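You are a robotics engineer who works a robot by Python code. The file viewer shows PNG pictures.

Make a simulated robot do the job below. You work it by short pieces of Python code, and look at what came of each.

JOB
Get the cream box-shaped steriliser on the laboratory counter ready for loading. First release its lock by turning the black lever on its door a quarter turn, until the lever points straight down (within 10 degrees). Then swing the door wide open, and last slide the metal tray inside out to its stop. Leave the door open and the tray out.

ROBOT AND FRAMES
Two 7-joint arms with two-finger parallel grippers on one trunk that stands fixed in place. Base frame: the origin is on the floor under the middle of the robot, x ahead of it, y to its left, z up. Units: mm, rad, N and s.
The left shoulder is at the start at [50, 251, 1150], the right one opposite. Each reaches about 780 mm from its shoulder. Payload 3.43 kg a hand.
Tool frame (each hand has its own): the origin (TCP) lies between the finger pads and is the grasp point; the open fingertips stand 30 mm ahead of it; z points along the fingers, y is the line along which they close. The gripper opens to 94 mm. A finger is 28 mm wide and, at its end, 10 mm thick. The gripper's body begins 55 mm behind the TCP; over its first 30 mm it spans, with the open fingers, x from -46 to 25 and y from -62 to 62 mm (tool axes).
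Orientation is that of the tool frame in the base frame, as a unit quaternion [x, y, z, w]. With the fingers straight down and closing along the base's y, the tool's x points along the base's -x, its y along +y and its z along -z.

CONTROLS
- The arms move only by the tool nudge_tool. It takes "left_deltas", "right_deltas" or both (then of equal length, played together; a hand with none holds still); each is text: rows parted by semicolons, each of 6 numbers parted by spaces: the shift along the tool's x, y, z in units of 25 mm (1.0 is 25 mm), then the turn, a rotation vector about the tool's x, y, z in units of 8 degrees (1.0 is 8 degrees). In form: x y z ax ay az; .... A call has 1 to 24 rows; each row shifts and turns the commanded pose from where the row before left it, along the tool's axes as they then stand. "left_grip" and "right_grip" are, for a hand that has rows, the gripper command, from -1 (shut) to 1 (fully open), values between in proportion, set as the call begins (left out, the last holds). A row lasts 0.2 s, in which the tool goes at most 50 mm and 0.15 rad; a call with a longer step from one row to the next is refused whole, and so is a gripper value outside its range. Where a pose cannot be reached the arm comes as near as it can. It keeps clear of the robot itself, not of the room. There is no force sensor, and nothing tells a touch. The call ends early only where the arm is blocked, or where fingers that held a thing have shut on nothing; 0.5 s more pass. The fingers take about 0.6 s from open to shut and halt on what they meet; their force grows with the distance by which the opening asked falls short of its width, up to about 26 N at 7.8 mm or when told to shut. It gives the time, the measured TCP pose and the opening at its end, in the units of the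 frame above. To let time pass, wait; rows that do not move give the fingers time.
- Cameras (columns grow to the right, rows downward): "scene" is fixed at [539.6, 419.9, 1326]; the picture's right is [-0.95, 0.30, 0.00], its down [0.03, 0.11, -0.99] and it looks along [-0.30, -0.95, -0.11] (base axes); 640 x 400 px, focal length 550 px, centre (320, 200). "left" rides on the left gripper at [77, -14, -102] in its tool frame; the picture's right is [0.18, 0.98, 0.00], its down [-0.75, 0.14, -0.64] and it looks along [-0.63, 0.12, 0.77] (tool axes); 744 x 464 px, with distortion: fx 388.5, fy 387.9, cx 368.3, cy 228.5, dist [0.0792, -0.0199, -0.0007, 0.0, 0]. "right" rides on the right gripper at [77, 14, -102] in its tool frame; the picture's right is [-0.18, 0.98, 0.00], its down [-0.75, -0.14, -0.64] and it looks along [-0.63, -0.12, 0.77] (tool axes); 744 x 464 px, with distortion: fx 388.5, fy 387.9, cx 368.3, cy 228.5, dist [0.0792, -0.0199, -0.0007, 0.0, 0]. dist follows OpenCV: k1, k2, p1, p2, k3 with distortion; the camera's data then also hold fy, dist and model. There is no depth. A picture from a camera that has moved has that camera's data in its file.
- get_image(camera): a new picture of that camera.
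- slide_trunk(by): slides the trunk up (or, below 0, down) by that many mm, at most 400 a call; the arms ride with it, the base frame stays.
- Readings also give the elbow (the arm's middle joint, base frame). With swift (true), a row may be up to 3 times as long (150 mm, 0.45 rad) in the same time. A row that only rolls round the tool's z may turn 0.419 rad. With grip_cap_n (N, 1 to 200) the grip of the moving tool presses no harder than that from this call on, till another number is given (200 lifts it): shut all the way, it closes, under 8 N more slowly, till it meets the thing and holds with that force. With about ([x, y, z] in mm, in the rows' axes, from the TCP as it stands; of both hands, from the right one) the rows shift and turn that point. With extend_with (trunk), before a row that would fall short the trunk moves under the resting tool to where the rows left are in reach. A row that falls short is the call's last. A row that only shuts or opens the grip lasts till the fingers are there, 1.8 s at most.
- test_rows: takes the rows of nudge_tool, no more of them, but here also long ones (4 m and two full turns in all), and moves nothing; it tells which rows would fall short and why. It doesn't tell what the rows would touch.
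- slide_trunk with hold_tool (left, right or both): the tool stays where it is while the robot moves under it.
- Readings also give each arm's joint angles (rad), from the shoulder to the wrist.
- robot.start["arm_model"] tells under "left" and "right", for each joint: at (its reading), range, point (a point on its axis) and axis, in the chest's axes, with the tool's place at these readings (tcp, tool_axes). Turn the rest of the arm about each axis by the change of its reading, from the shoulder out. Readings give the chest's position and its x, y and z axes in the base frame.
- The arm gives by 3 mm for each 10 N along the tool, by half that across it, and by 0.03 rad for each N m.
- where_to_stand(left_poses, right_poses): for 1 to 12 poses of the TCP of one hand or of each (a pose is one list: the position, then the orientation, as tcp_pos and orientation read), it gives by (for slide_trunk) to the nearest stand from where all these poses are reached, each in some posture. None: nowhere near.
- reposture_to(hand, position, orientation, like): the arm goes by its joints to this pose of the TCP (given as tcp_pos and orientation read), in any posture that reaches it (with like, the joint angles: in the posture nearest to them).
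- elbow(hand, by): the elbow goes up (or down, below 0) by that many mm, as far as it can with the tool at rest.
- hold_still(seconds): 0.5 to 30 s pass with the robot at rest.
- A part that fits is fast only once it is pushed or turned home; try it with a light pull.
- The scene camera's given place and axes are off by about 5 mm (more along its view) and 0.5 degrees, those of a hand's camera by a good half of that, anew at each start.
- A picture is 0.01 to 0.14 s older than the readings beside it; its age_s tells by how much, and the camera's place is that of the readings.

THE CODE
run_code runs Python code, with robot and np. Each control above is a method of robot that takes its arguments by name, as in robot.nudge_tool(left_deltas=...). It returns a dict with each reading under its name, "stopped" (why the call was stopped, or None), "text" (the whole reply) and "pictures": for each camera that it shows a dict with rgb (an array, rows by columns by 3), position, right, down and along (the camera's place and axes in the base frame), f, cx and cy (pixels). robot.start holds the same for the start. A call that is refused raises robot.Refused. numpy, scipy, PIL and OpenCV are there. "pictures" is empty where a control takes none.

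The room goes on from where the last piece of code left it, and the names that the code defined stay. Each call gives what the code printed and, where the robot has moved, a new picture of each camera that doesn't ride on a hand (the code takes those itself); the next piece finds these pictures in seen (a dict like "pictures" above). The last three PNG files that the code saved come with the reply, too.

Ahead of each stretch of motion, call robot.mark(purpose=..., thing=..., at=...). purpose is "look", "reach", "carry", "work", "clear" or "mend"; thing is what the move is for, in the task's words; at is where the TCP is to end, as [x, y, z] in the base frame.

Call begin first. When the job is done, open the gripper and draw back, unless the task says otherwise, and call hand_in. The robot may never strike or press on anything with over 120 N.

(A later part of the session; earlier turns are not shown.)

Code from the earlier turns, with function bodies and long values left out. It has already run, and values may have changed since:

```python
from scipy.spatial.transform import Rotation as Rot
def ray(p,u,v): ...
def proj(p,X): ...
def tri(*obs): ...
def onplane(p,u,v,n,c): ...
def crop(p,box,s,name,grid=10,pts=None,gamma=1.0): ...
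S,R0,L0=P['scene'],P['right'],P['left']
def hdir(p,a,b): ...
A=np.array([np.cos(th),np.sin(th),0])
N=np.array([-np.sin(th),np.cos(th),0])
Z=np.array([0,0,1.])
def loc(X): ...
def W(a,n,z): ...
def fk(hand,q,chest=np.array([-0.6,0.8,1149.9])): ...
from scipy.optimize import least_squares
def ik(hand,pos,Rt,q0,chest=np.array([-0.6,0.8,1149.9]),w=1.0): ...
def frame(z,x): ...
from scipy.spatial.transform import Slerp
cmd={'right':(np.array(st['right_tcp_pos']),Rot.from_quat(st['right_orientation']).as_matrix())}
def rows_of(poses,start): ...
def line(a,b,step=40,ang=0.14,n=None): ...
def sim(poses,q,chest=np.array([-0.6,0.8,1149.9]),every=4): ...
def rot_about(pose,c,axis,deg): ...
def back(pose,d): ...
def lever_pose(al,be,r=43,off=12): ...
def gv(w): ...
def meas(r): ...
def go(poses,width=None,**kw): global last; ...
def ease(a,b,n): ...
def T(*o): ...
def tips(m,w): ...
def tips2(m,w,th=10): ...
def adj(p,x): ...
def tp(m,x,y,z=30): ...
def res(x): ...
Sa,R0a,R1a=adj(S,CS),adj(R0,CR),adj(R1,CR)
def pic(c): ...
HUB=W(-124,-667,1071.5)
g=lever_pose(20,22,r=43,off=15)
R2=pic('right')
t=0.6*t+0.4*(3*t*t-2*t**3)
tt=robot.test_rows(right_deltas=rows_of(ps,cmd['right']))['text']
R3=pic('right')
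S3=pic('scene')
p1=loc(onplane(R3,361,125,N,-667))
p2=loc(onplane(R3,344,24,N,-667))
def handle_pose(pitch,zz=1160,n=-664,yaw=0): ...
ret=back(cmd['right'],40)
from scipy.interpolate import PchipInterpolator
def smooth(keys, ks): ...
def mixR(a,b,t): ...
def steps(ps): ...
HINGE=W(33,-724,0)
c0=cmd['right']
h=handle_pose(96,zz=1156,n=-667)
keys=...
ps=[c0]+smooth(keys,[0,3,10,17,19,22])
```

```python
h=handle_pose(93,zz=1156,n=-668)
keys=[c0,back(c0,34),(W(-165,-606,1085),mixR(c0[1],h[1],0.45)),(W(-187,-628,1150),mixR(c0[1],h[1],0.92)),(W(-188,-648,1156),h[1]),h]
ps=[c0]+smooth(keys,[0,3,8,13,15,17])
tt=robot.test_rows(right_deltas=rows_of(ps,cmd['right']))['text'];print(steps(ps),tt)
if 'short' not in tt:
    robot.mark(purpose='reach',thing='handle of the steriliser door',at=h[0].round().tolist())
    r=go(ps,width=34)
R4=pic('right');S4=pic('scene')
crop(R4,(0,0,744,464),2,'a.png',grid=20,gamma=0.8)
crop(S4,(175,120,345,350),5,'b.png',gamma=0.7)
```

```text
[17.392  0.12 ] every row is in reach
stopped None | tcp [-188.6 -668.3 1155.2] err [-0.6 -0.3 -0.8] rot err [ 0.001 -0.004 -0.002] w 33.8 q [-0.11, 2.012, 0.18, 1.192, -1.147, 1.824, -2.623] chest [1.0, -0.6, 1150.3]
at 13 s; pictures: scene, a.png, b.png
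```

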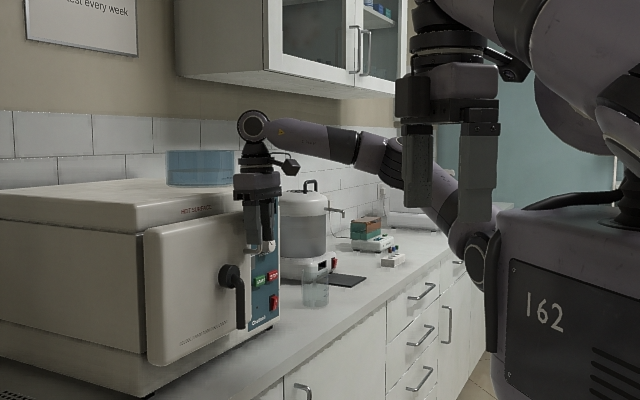

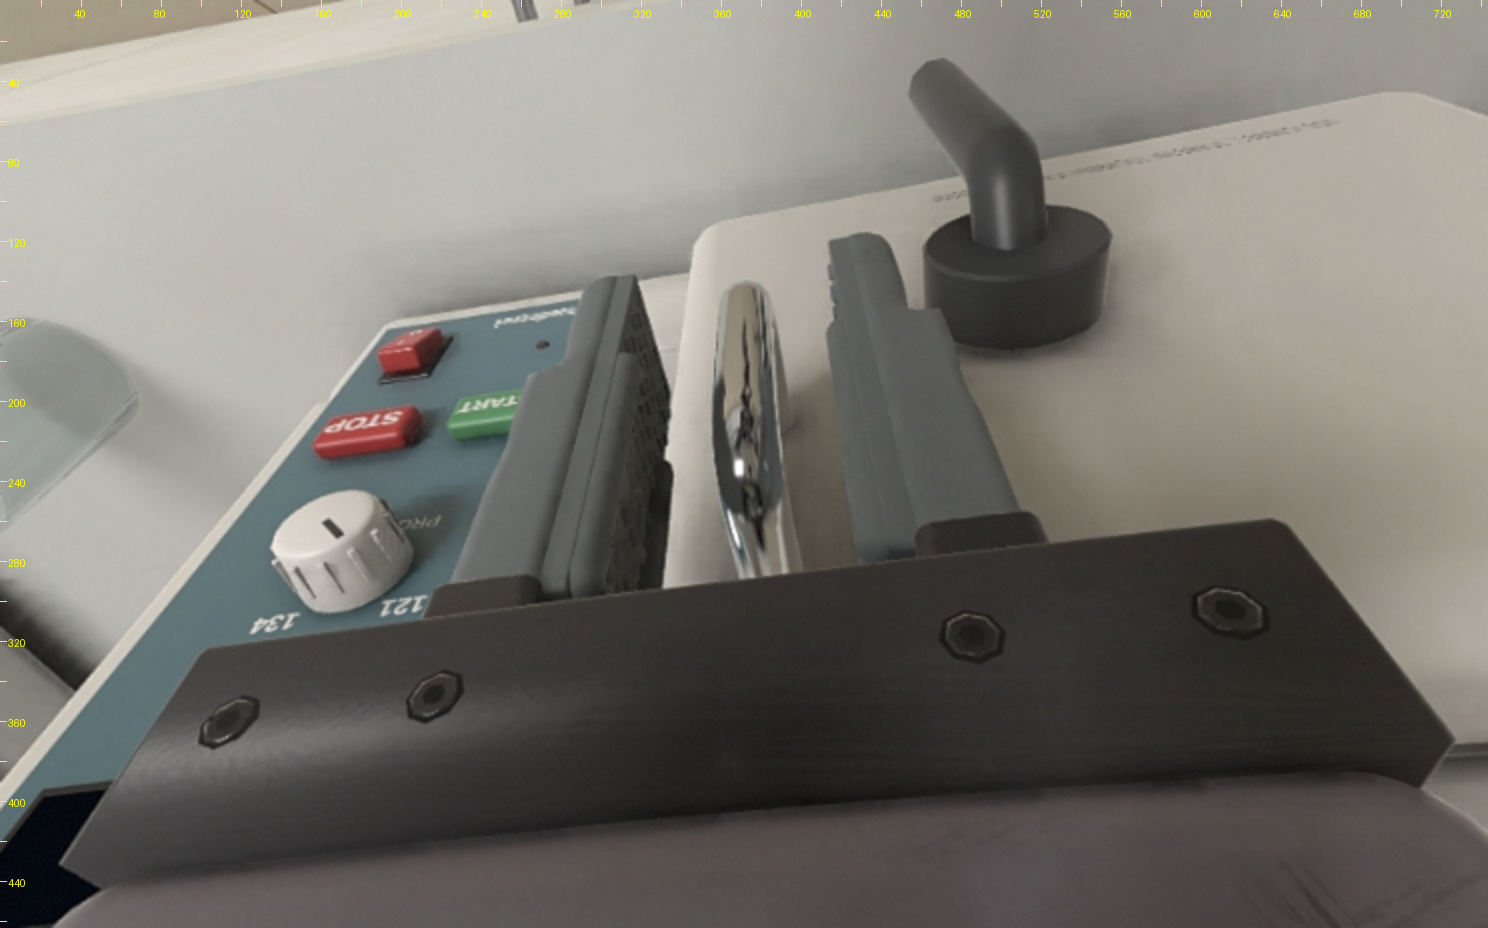

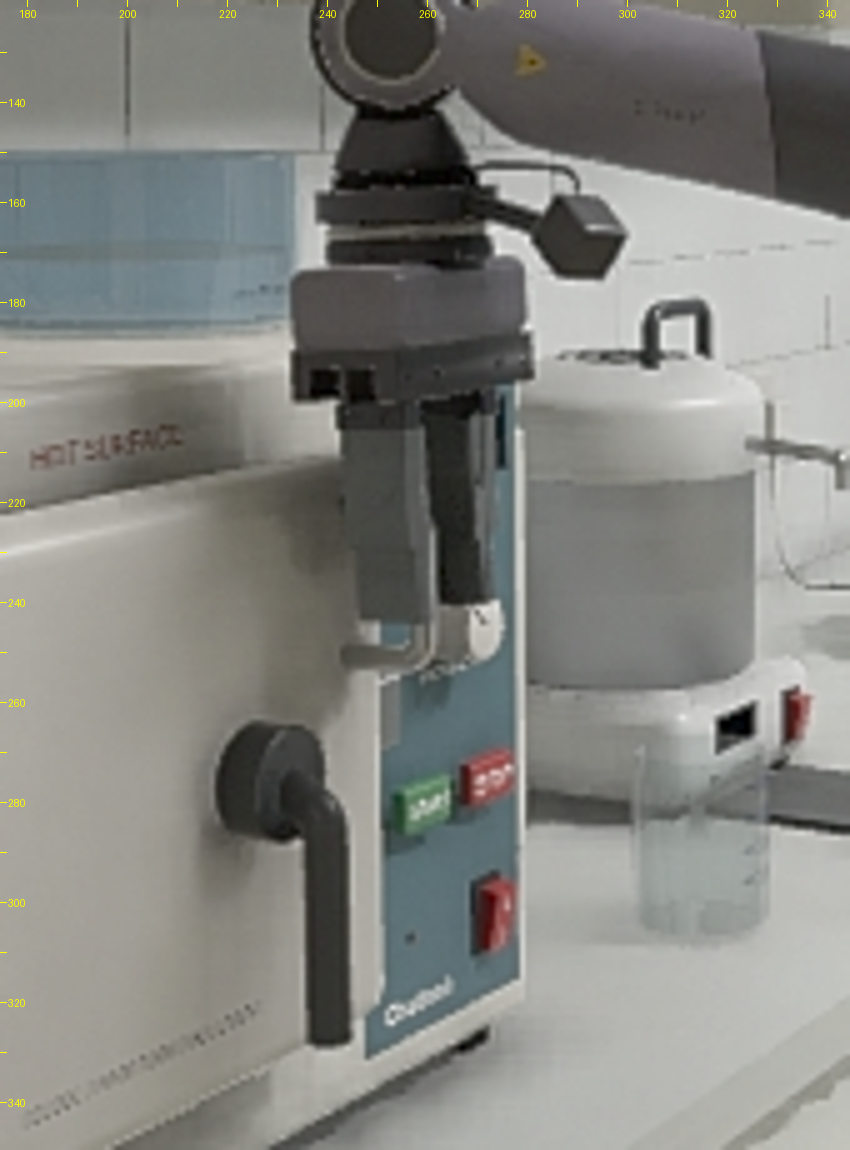

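```python
r=go([h],width=0); mh=meas(r); R5=pic('right')
HINGE=W(33,-724,0)
ps=[rot_about(h,HINGE,-Z,d) for d in (1,3,6,9,12.5,15)]
robot.mark(purpose='work',thing='steriliser door',at=ps[-1][0].round().tolist())
r=go(ps); mh1=meas(r)
R6=pic('right');S6=pic('scene')
crop(R5,(0,0,744,464),2,'c.png',grid=20,gamma=0.8)
crop(R6,(0,0,744,464),2,'a.png',grid=20,gamma=0.8)
crop(S6,(120,170,345,380),5,'b.png',gamma=0.7)
```

```text
stopped None | tcp [-188.4 -667.9 1155. ] err [-0.4  0.1 -1. ] rot err [ 0.004 -0.005 -0.   ] w 15.0 q [-0.106, 2.011, 0.18, 1.194, -1.147, 1.824, -2.623] chest [1.1, -0.4, 1150.3]
stopped None | tcp [-168.7 -610.6 1155. ] err [-2.8  2.1 -1. ] rot err [ 0.     0.002 -0.011] w 15.0 q [0.206, 2.066, -0.091, 1.508, -1.047, 1.758, -2.18] chest [-1.7, -0.8, 1148.9]
at 16 s; pictures: scene, c.png, a.png, b.png
```

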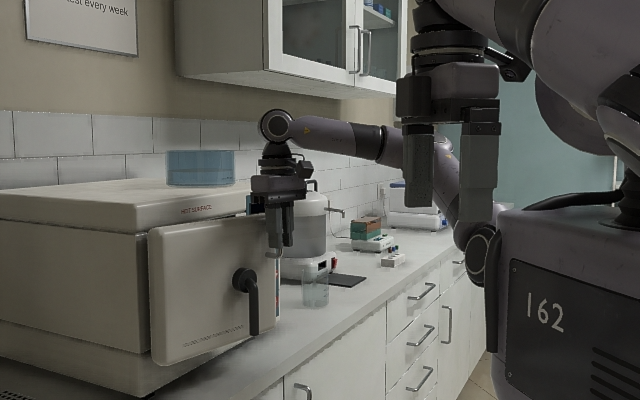

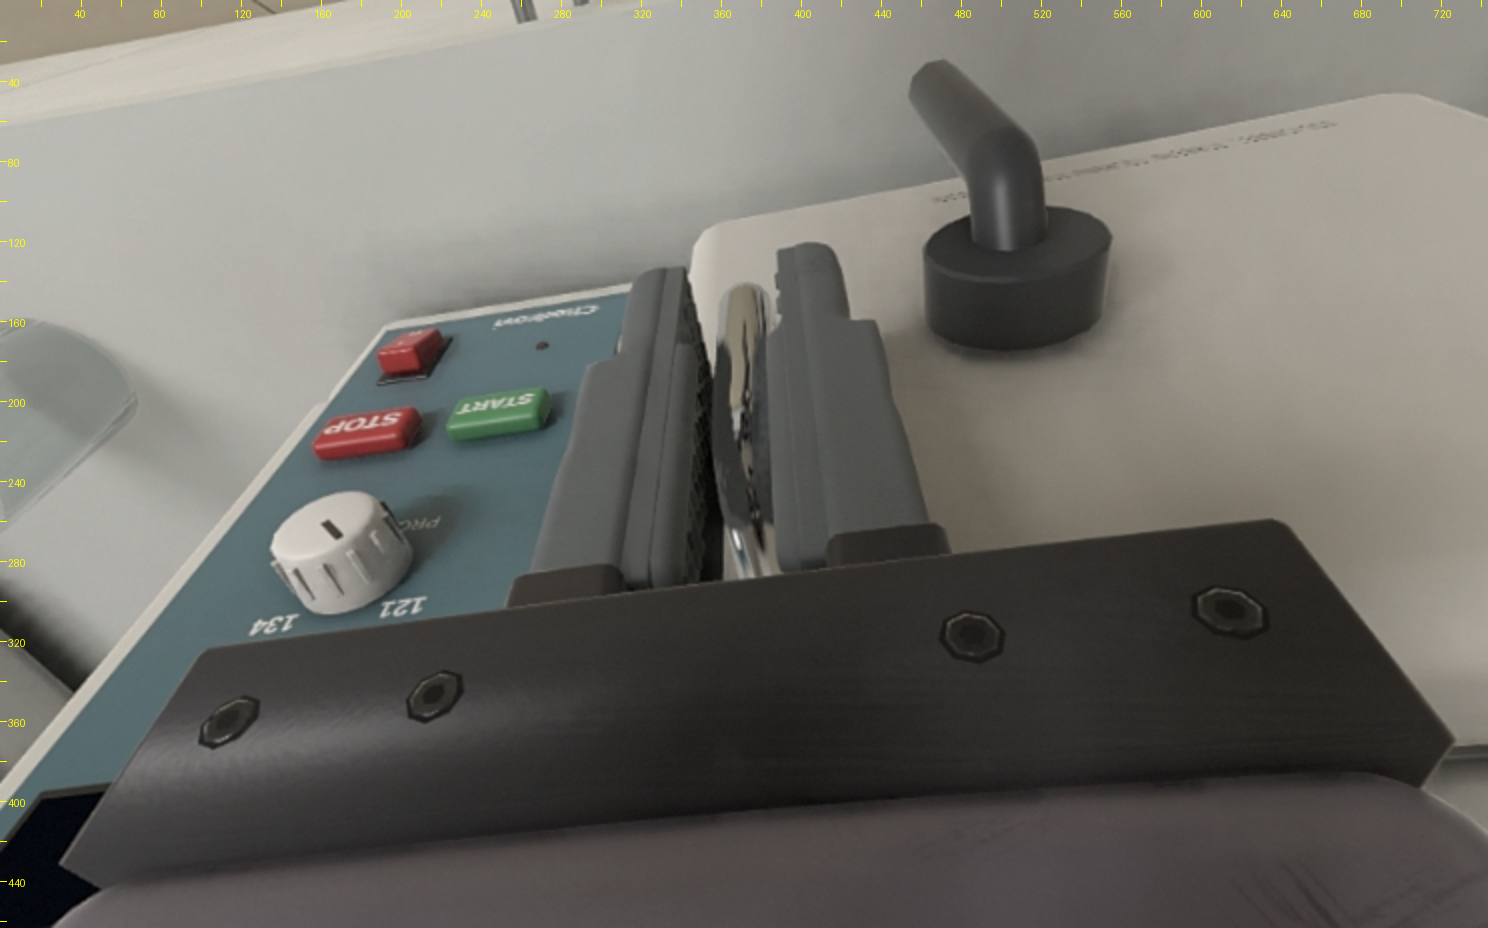

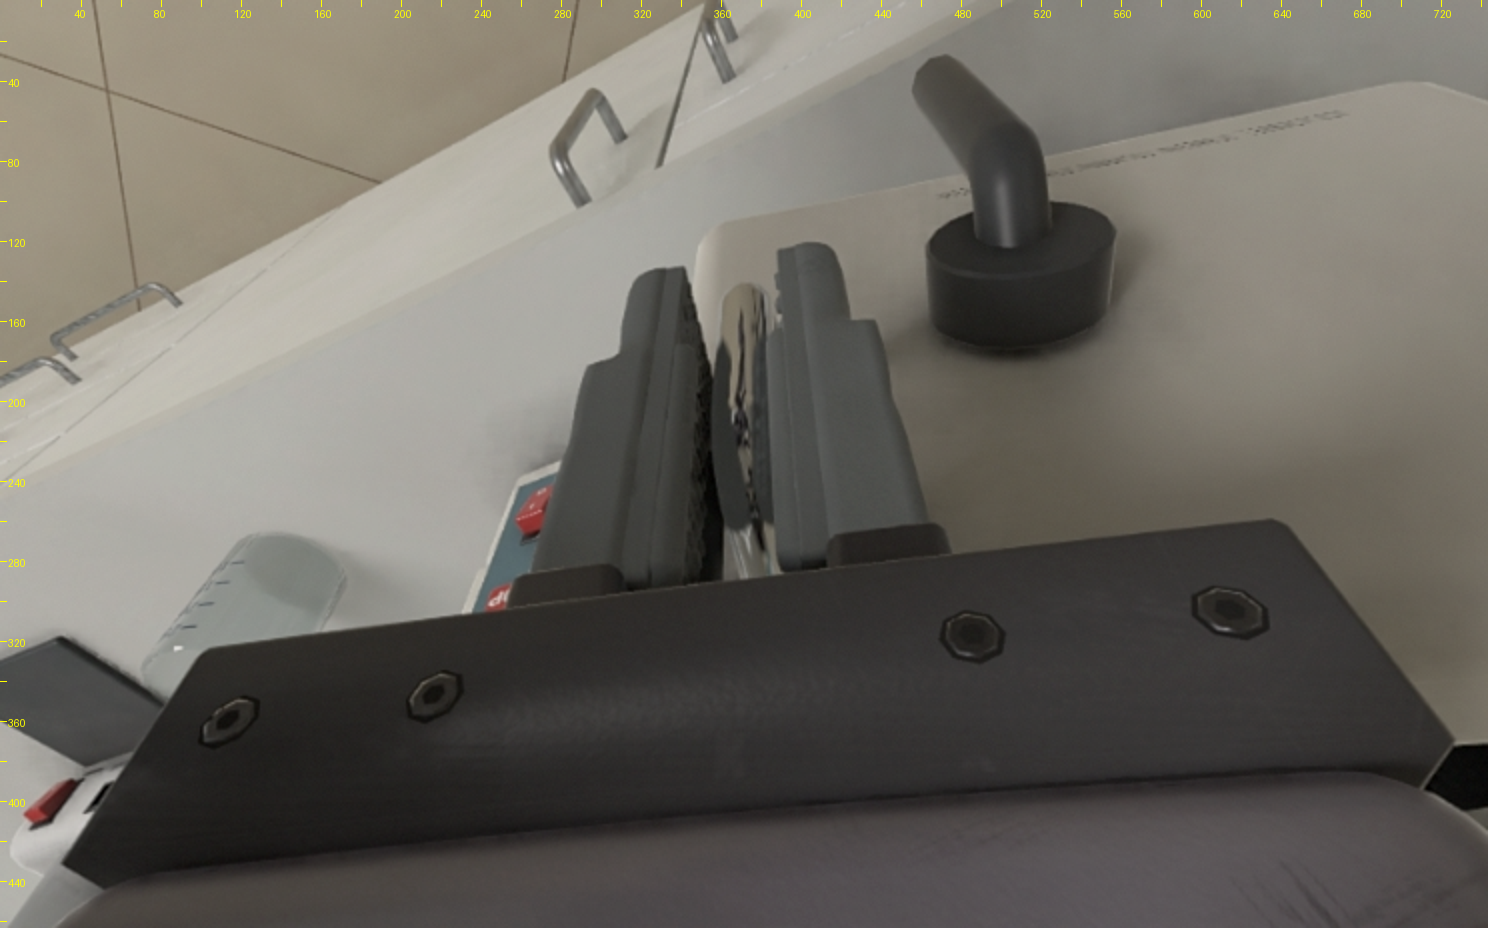

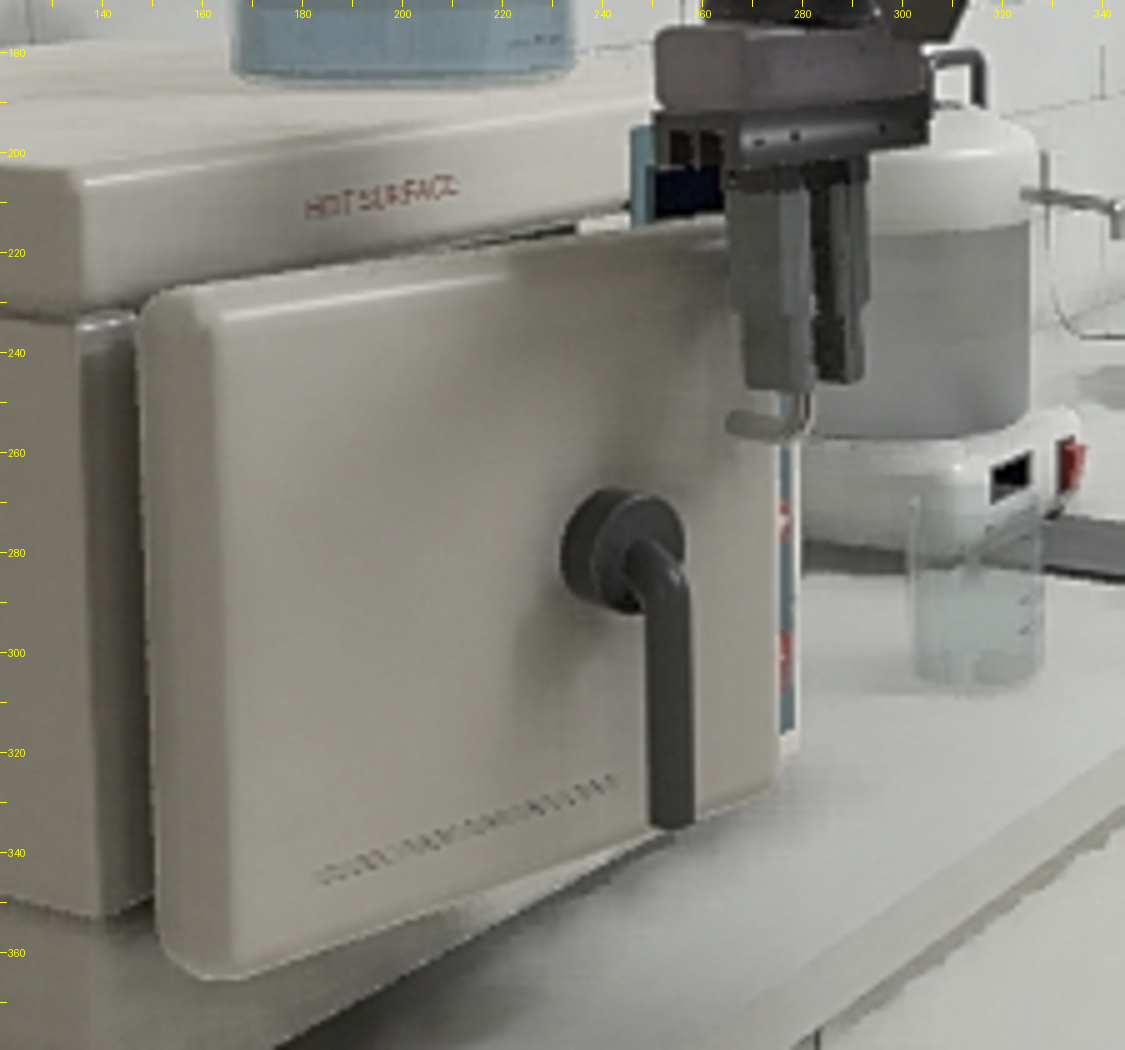

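```python
def doorpt(X,H,deg): return H+Rot.from_rotvec(-Z*np.radians(deg)).apply(X-H)
# door features in the closed state
Fs={'t0':onplane(Sa,179,344,N,-704),'t1':onplane(Sa,227,321,N,-703.5),'hub':onplane(Sa,233,276.5,N,-684),'tip':onplane(Sa,240.7,327.5,N,-667)}
Fr={'t0':onplane(R5,667,60.5,N,-704),'t1':onplane(R5,466,99,N,-703.5),'hub':onplane(R5,508,121,N,-684),'tip':onplane(R5,467,40,N,-667),'bar':onplane(R5,371.5,141,N,-664)}
print({k:loc(v).round() for k,v in Fr.items()})
obs=[dict(m=mh1,S=S6,R=R6,s={'t0':(182.5,345),'t1':(243.5,325.8),'hub':(247.5,279.5),'tip':(253.7,334)},r={'t0':(672.5,55.5),'t1':(468,97.5),'hub':(510,118.7),'tip':(469,38),'bar':(372,141)},edge=148.8)]
Eg=W(27,-735,1095); Eg0=proj(Sa,Eg)[0,0]
def fit(obs,th0):
    def f(x):
        H=W(x[0],x[1],0);o=[]
        for ob,d in zip(obs,x[2:]):
            o.append((doorpt(mh[0],H,d)-ob['m'][0])[:2]/1.2)
            for k,uv in ob['s'].items(): o.append((proj(ob['S'],doorpt(Fs[k],H,d))[0]-uv)/0.7)
            for k,uv in ob['r'].items(): o.append((proj(ob['R'],doorpt(Fr[k],H,d))[0]-uv)/3)
            if 'edge' in ob: o.append([(proj(ob['S'],doorpt(Eg,H,d))[0,0]-Eg0-(ob['edge']-144.3))/0.4])
        return np.concatenate(o)
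    s=least_squares(f,np.r_[37,-705,th0]); print(s.x,np.sqrt(np.diag(np.linalg.inv(s.jac.T@s.jac))),s.cost,s.fun.round(1)); return s.x
x=fit(obs,[15])
```

```text
{'t0': array([  -1., -704.,  985.]), 't1': array([-126., -704.,  984.]), 'hub': array([-122., -684., 1075.]), 'tip': array([-124., -667.,  980.]), 'bar': array([-185., -664., 1114.])}
[  41.196 -710.833   14.747] [5.022 2.531 0.438] 2.719189945940373 [-0.5 -0.8 -0.4  0.8  0.1 -0.1  0.3  1.7 -0.  -0.2 -0.4  0.3  0.2 -0.1
  0.2  0.   0.   0.   0.5 -0.3  0.1]
at 16 s; pictures: none, as the robot has not moved
```

```python
HINGE=W(40,-709,0)
ps=[rot_about(h,HINGE,-Z,d) for d in (18,23,29,35,41,47,52,55)]
tt=robot.test_rows(right_deltas=rows_of(ps+[rot_about(h,HINGE,-Z,d) for d in (70,85,100,110,120)],cmd['right']))['text'];print(steps(ps),tt)
robot.mark(purpose='work',thing='steriliser door',at=ps[-1][0].round().tolist())
r=go(ps); mh2=meas(r)
R7=pic('right');S7=pic('scene')
crop(R7,(0,0,744,464),2,'a.png',grid=20,gamma=0.8)
crop(S7,(120,170,345,400),5,'b.png',gamma=0.7,pts=proj(S7,np.array([doorpt(v,HINGE,55) for v in Fs.values()])))
print(proj(S7,np.array([doorpt(v,HINGE,55) for v in Fs.values()])))
```

```text
[24.248  0.105] every row is in reach
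stopped None | tcp [ -58.9 -499.6 1153.9] err [-1.7 -0.9 -2.1] rot err [ 0.008  0.001 -0.002] w 15.0 q [0.194, 2.313, 0.0, 1.958, -0.757, 1.48, -1.121] chest [0.0, -0.5, 1150.0]
[[184.071 351.097]
 [265.661 347.201]
 [262.43  298.186]
 [261.802 358.866]]
at 18 s; pictures: scene, a.png, b.png
```

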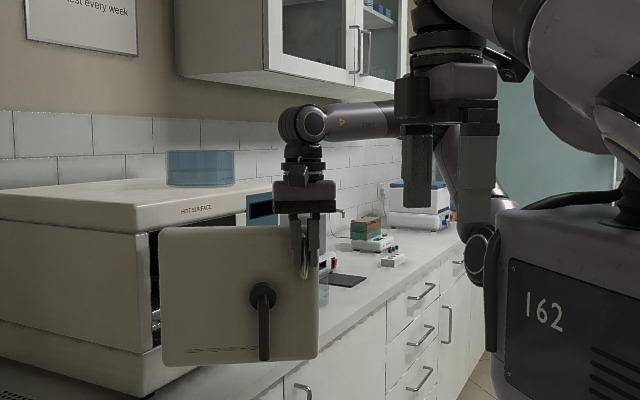

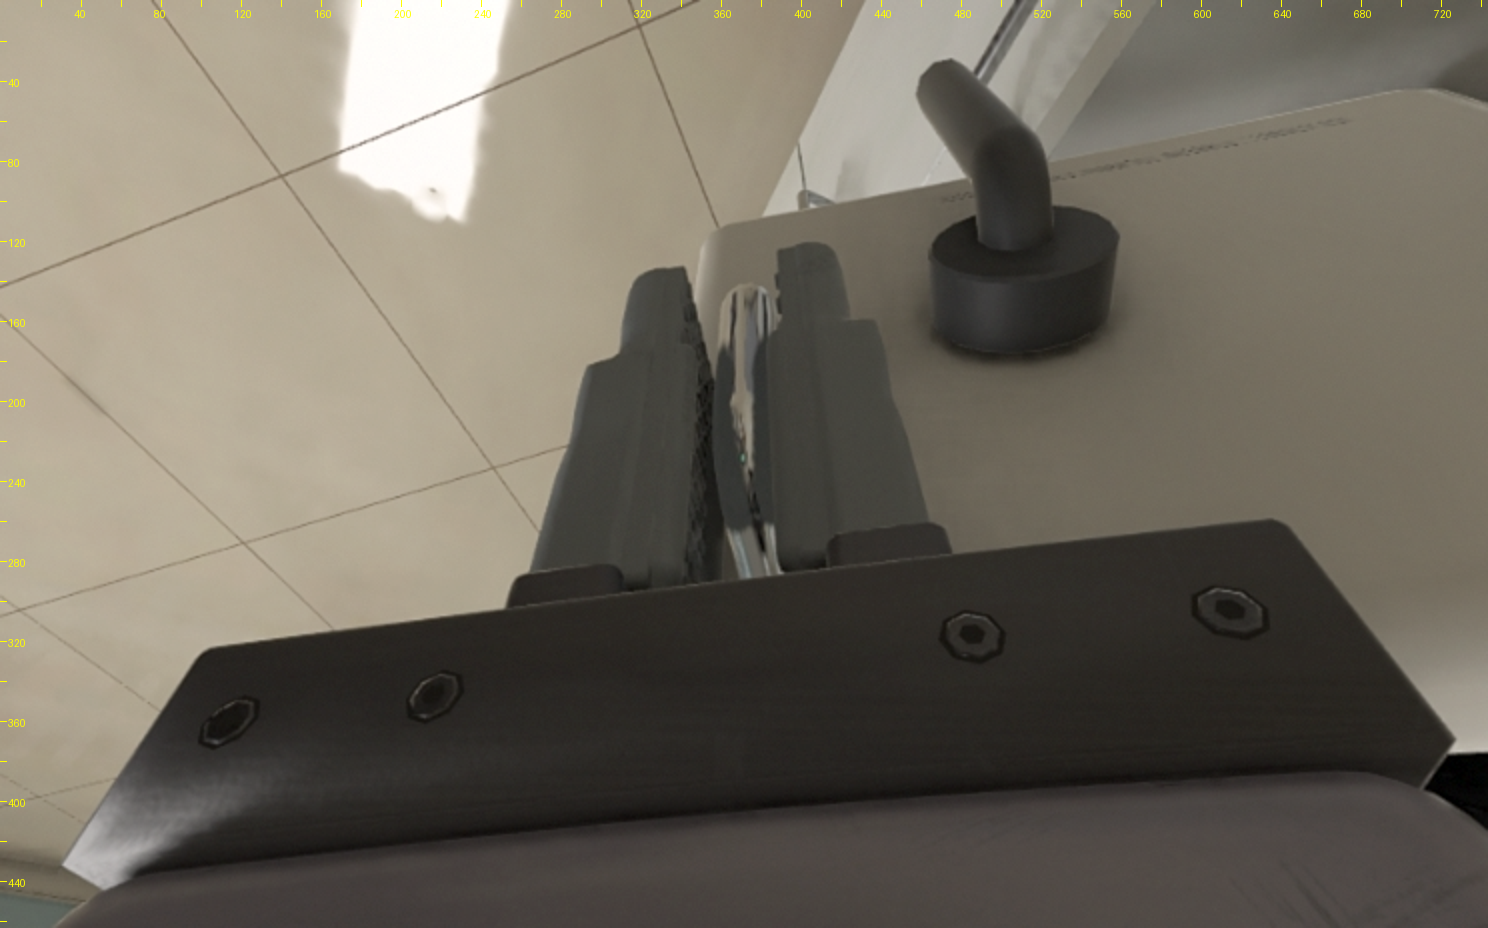

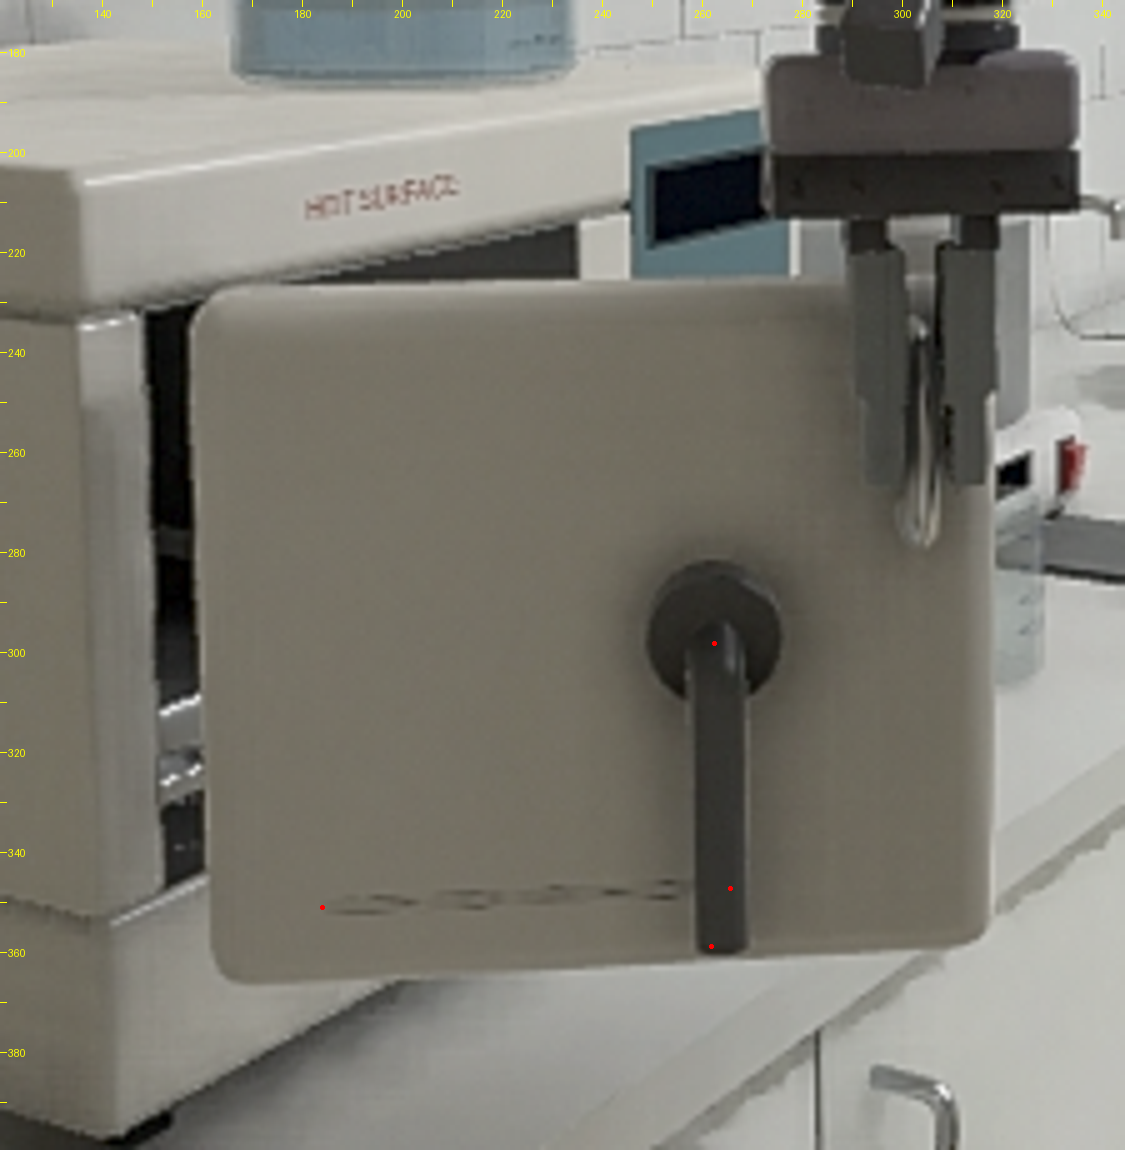

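```python
obs.append(dict(m=mh2,S=S7,R=R7,s={'t0':(185.3,351.2),'hub':(262.6,297.6),'tip':(263.8,359)},r={'t0':(674.5,59),'t1':(470,99.5),'hub':(511.5,121),'tip':(471,40),'bar':(372.5,141.5)}))
x=fit(obs,[15,55])
HINGE=W(x[0],x[1],0)
ps=[rot_about(h,HINGE,-Z,d) for d in (58,63,69,75,81,86,90)]
robot.mark(purpose='work',thing='steriliser door',at=ps[-1][0].round().tolist())
r=go(ps); mh3=meas(r)
R8=pic('right');S8=pic('scene')
crop(R8,(0,0,744,464),2,'a.png',grid=20,gamma=0.8)
crop(S8,(120,170,345,400),5,'b.png',gamma=0.7,pts=proj(S8,np.array([doorpt(v,HINGE,90) for v in Fs.values()])))
print(robot.test_rows(right_deltas=rows_of([rot_about(h,HINGE,-Z,d) for d in (95,100,105,110,115,120)],cmd['right']))['text'])
```

```text
[  43.013 -710.41    14.606   54.141] [1.388 0.949 0.197 0.448] 10.655618537962997 [-0.7 -1.  -0.1  0.9  0.2 -0.1  0.5  1.6  0.2 -0.3 -0.5  0.1  0.1 -0.1
 -0.   0.  -0.1  0.   0.3 -0.2  0.6 -0.5  1.4 -1.8  0.7  0.2  1.  -2.1
 -0.  -0.7  0.1 -0.5  0.2 -0.7  0.6 -0.7  0.4 -0.5  1. ]
stopped None | tcp [  86.1 -481.8 1155.1] err [ 0.6 -2.4 -0.9] rot err [ 0.001 -0.002 -0.005] w 15.3 q [-0.342, 2.463, 0.56, 1.792, -0.745, 1.386, -0.206] chest [0.5, 0.2, 1149.8]
every row is in reach
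at 20 s; pictures: scene, a.png, b.png
```

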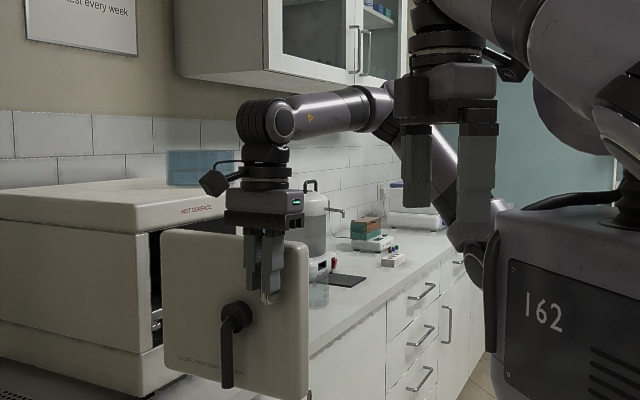

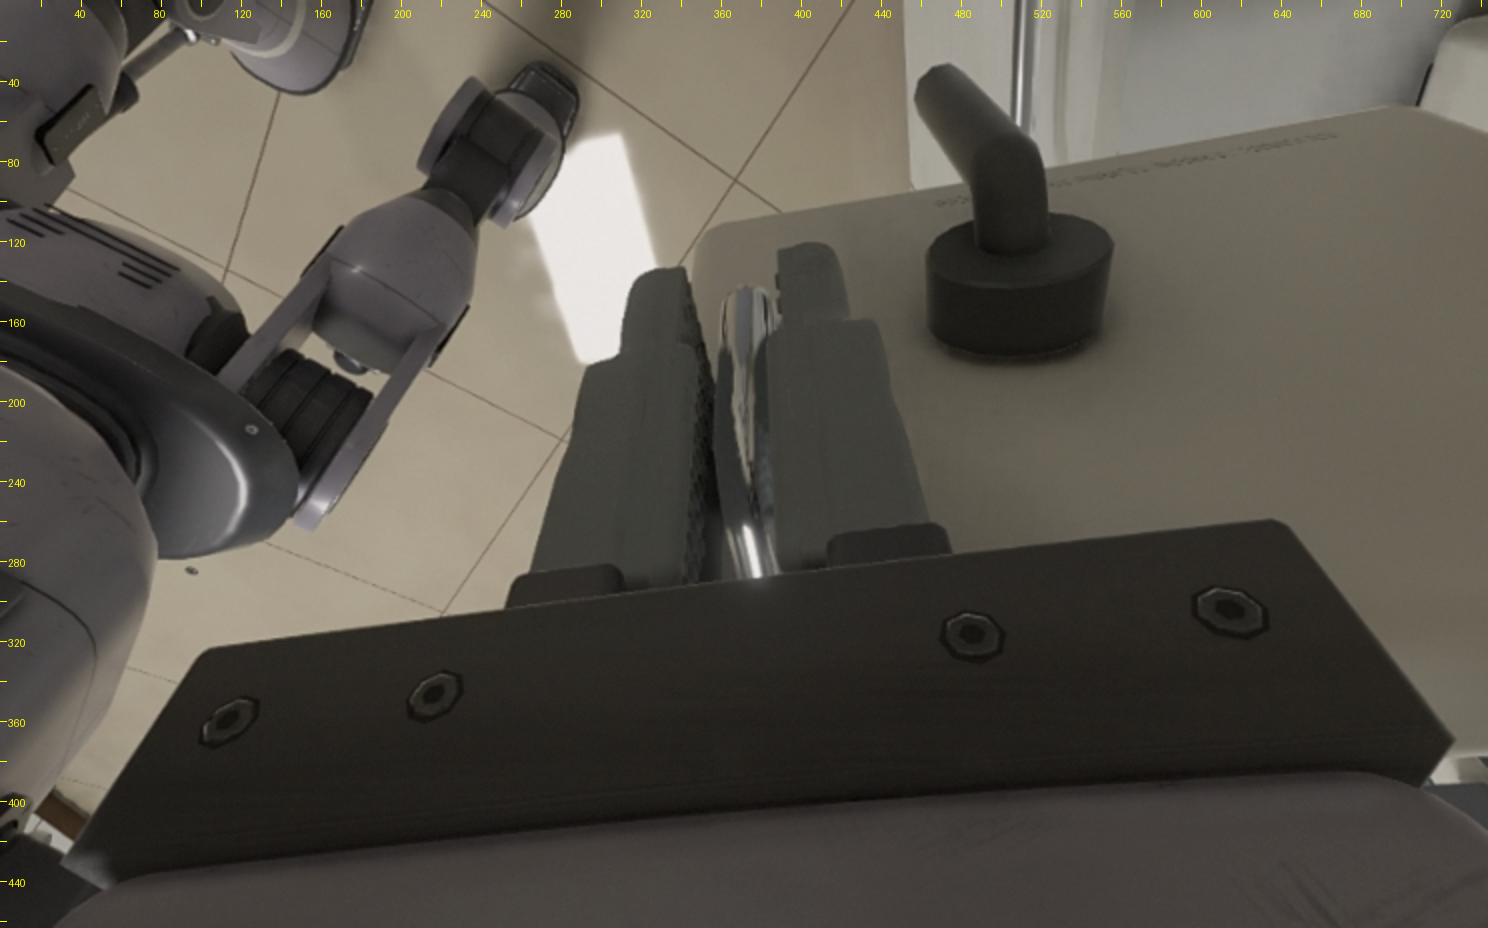

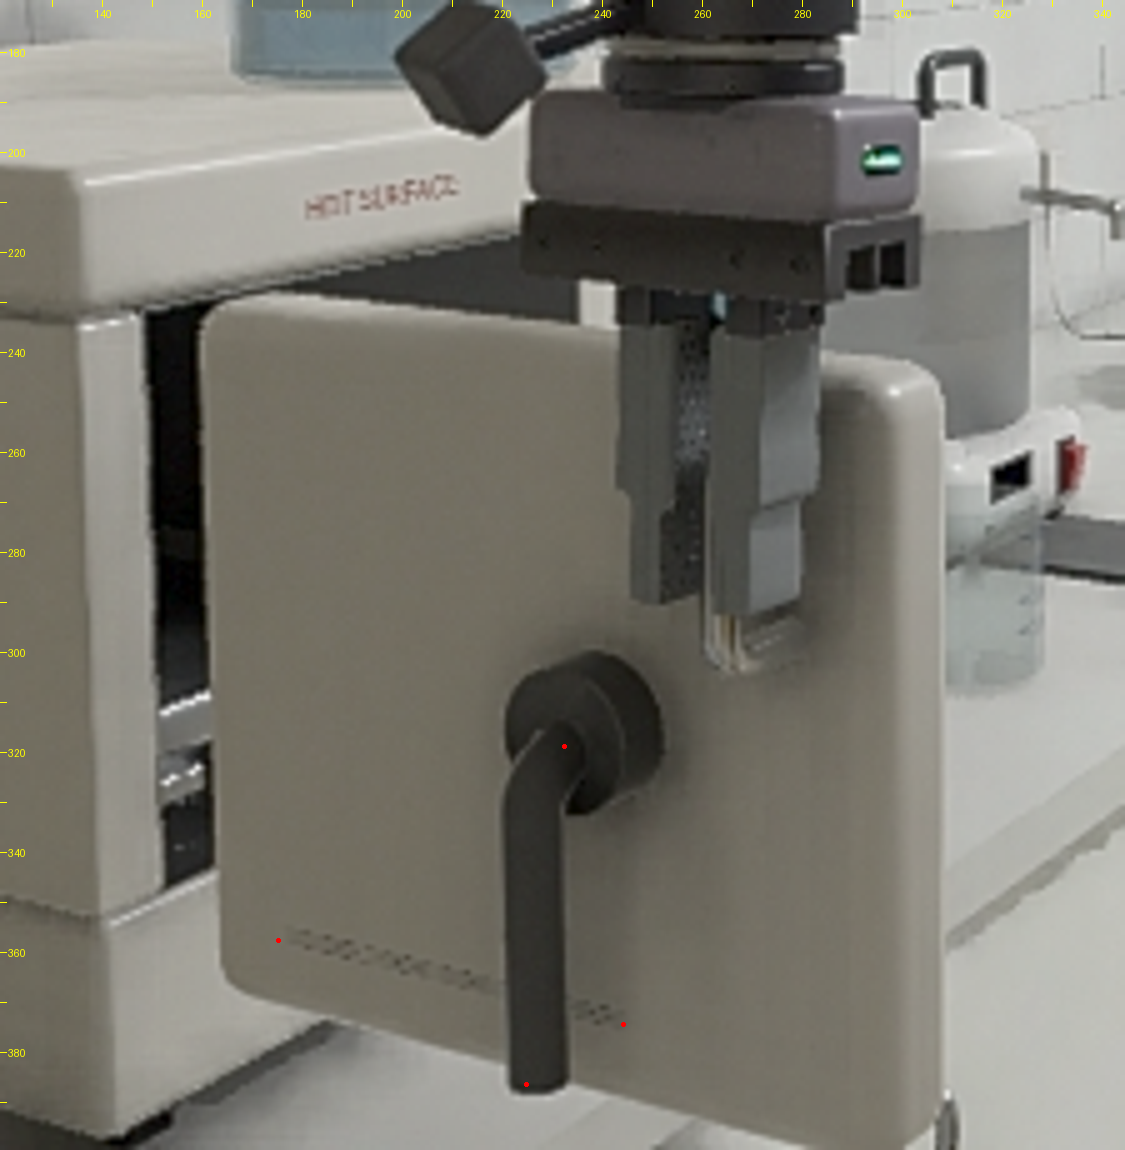

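```python
HINGE=W(41.5,-710.7,0)
ps=[rot_about(h,HINGE,-Z,d) for d in (92,95,98,100)]
robot.mark(purpose='work',thing='steriliser door',at=ps[-1][0].round().tolist())
r=go(ps,grip_cap_n=12); mh4=meas(r)
R9=pic('right');S9=pic('scene')
crop(R9,(0,0,744,464),2,'a.png',grid=20,gamma=0.8)
crop(S9,(120,170,345,400),5,'b.png',gamma=0.7,pts=proj(S9,np.array([doorpt(v,HINGE,100) for v in Fs.values()])))
```

```text
stopped None | tcp [ 123.  -492.9 1155.6] err [-0.4 -0.8 -0.4] rot err [ 0.005 -0.005 -0.004] w 15.4 q [-0.497, 2.515, 0.681, 1.656, -0.777, 1.408, -0.014] chest [0.0, 0.1, 1150.6]
at 21 s; pictures: scene, a.png, b.png
```

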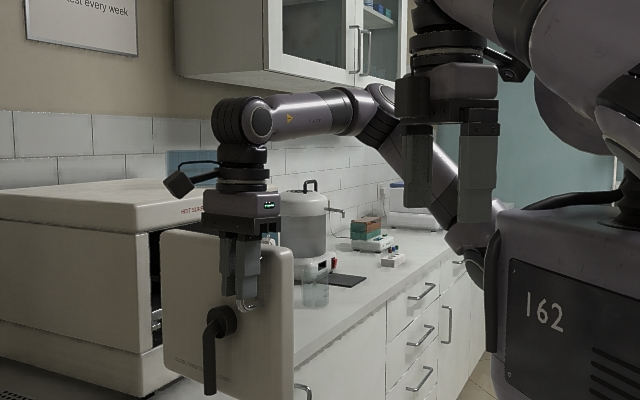

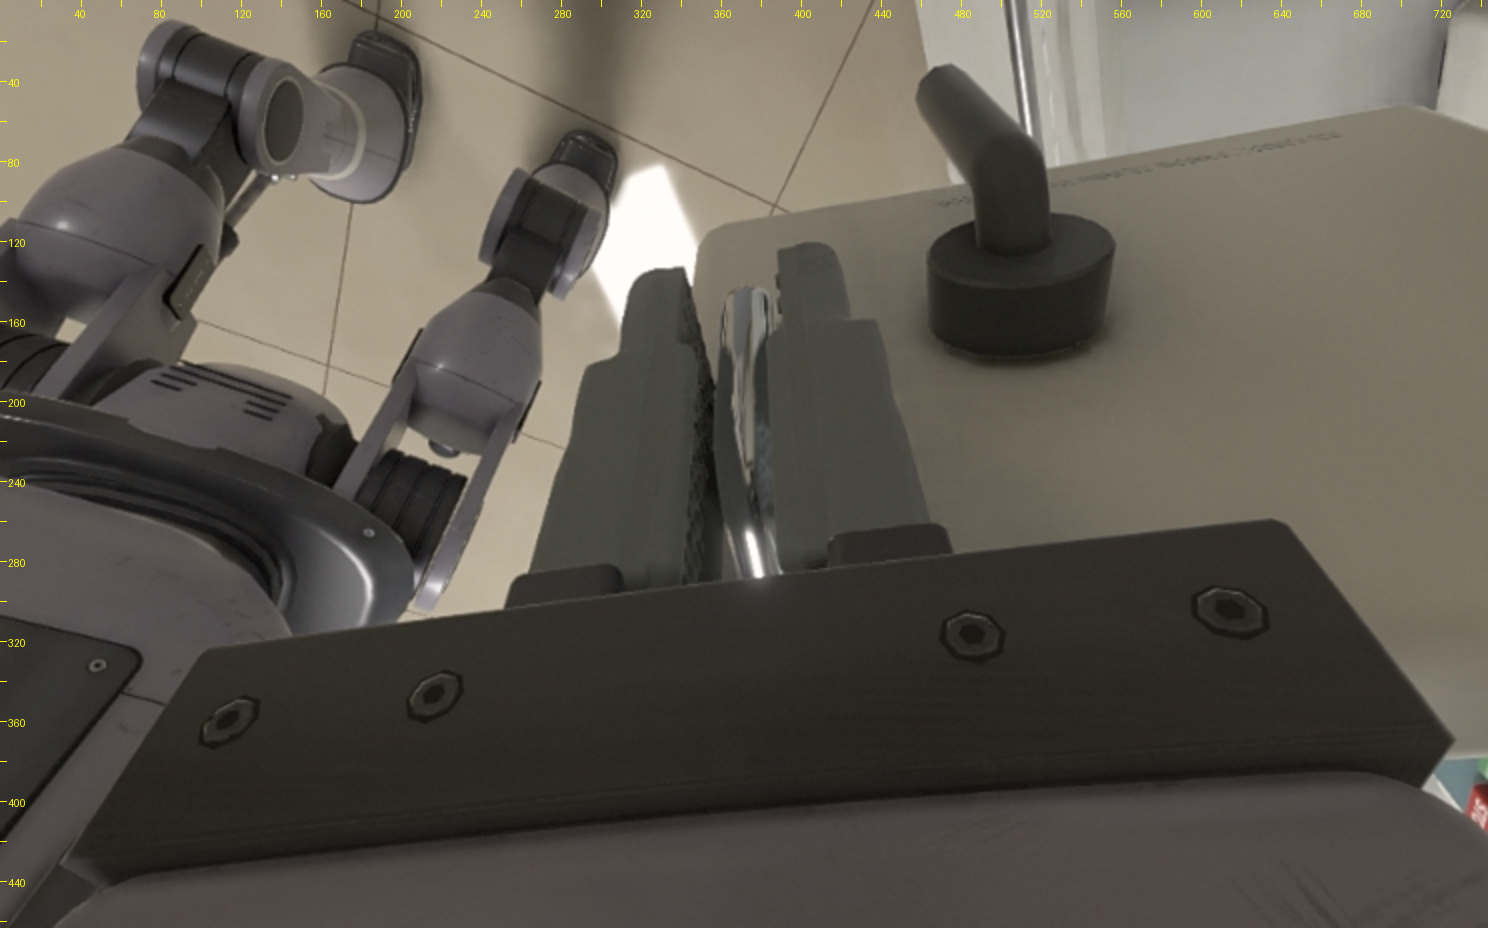

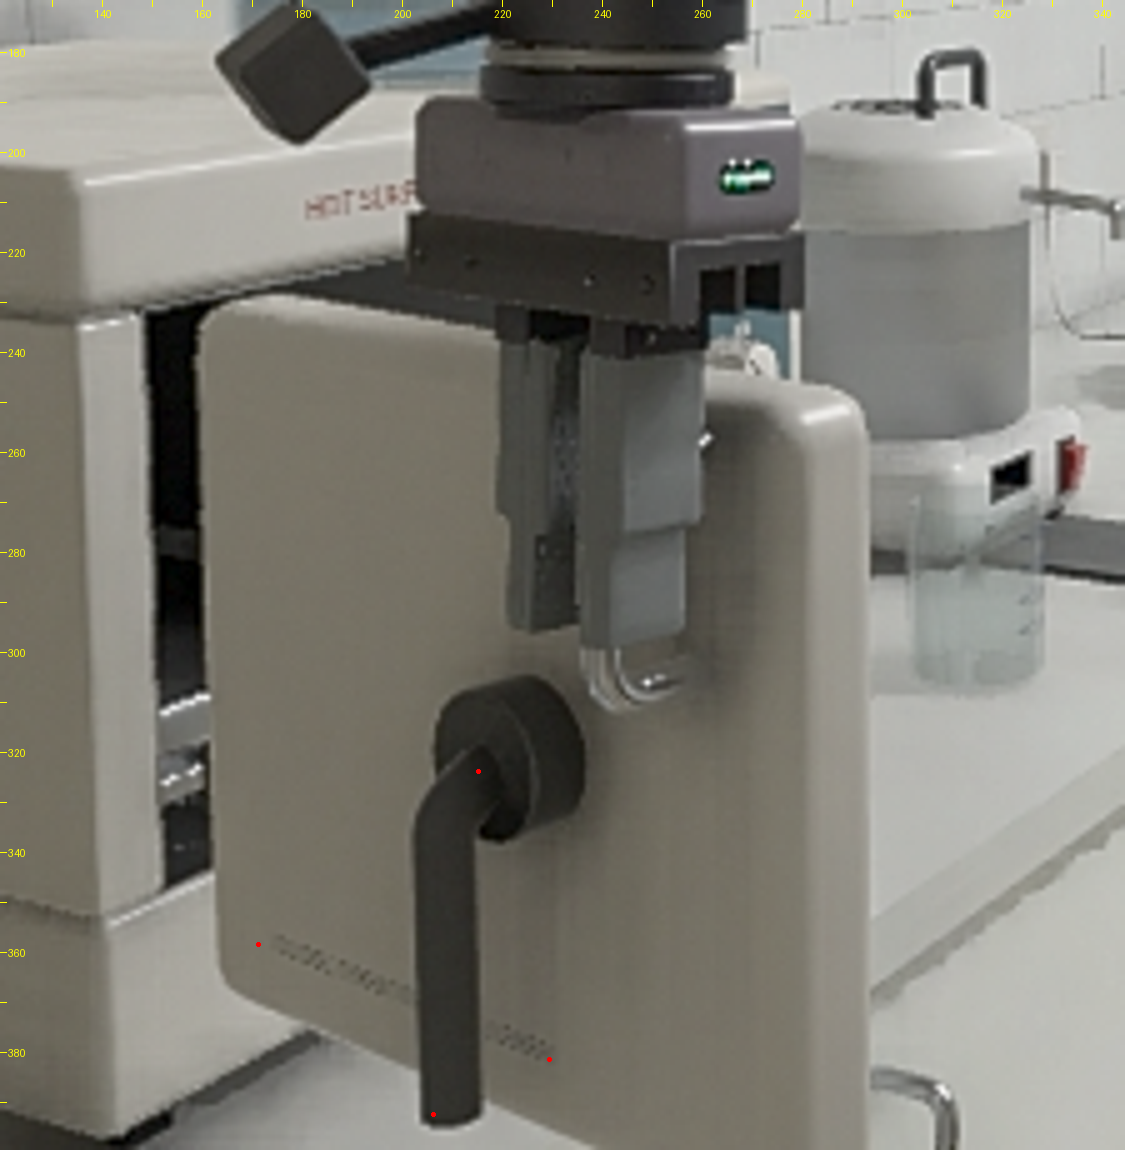

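```python
ps=[rot_about(h,HINGE,-Z,d) for d in (102,104,105)]
robot.mark(purpose='work',thing='steriliser door',at=ps[-1][0].round().tolist())
r=go(ps); mh5=meas(r)
R10=pic('right');S10=pic('scene');L10=pic('left')
crop(R10,(0,0,744,464),2,'a.png',grid=20,gamma=0.8)
crop(S10,(120,170,345,400),5,'b.png',gamma=0.7,pts=proj(S10,np.array([doorpt(v,HINGE,105) for v in Fs.values()])))
crop(S10,(135,260,185,360),11,'c.png',gamma=0.5)
```

```text
stopped None | tcp [ 141.6 -500.4 1154.8] err [-0.6 -0.3 -1.2] rot err [ 0.    -0.004 -0.003] w 15.4 q [-0.593, 2.525, 0.777, 1.576, -0.827, 1.449, 0.091] chest [0.2, 0.1, 1150.8]
at 22 s; pictures: scene, a.png, b.png, c.png
```

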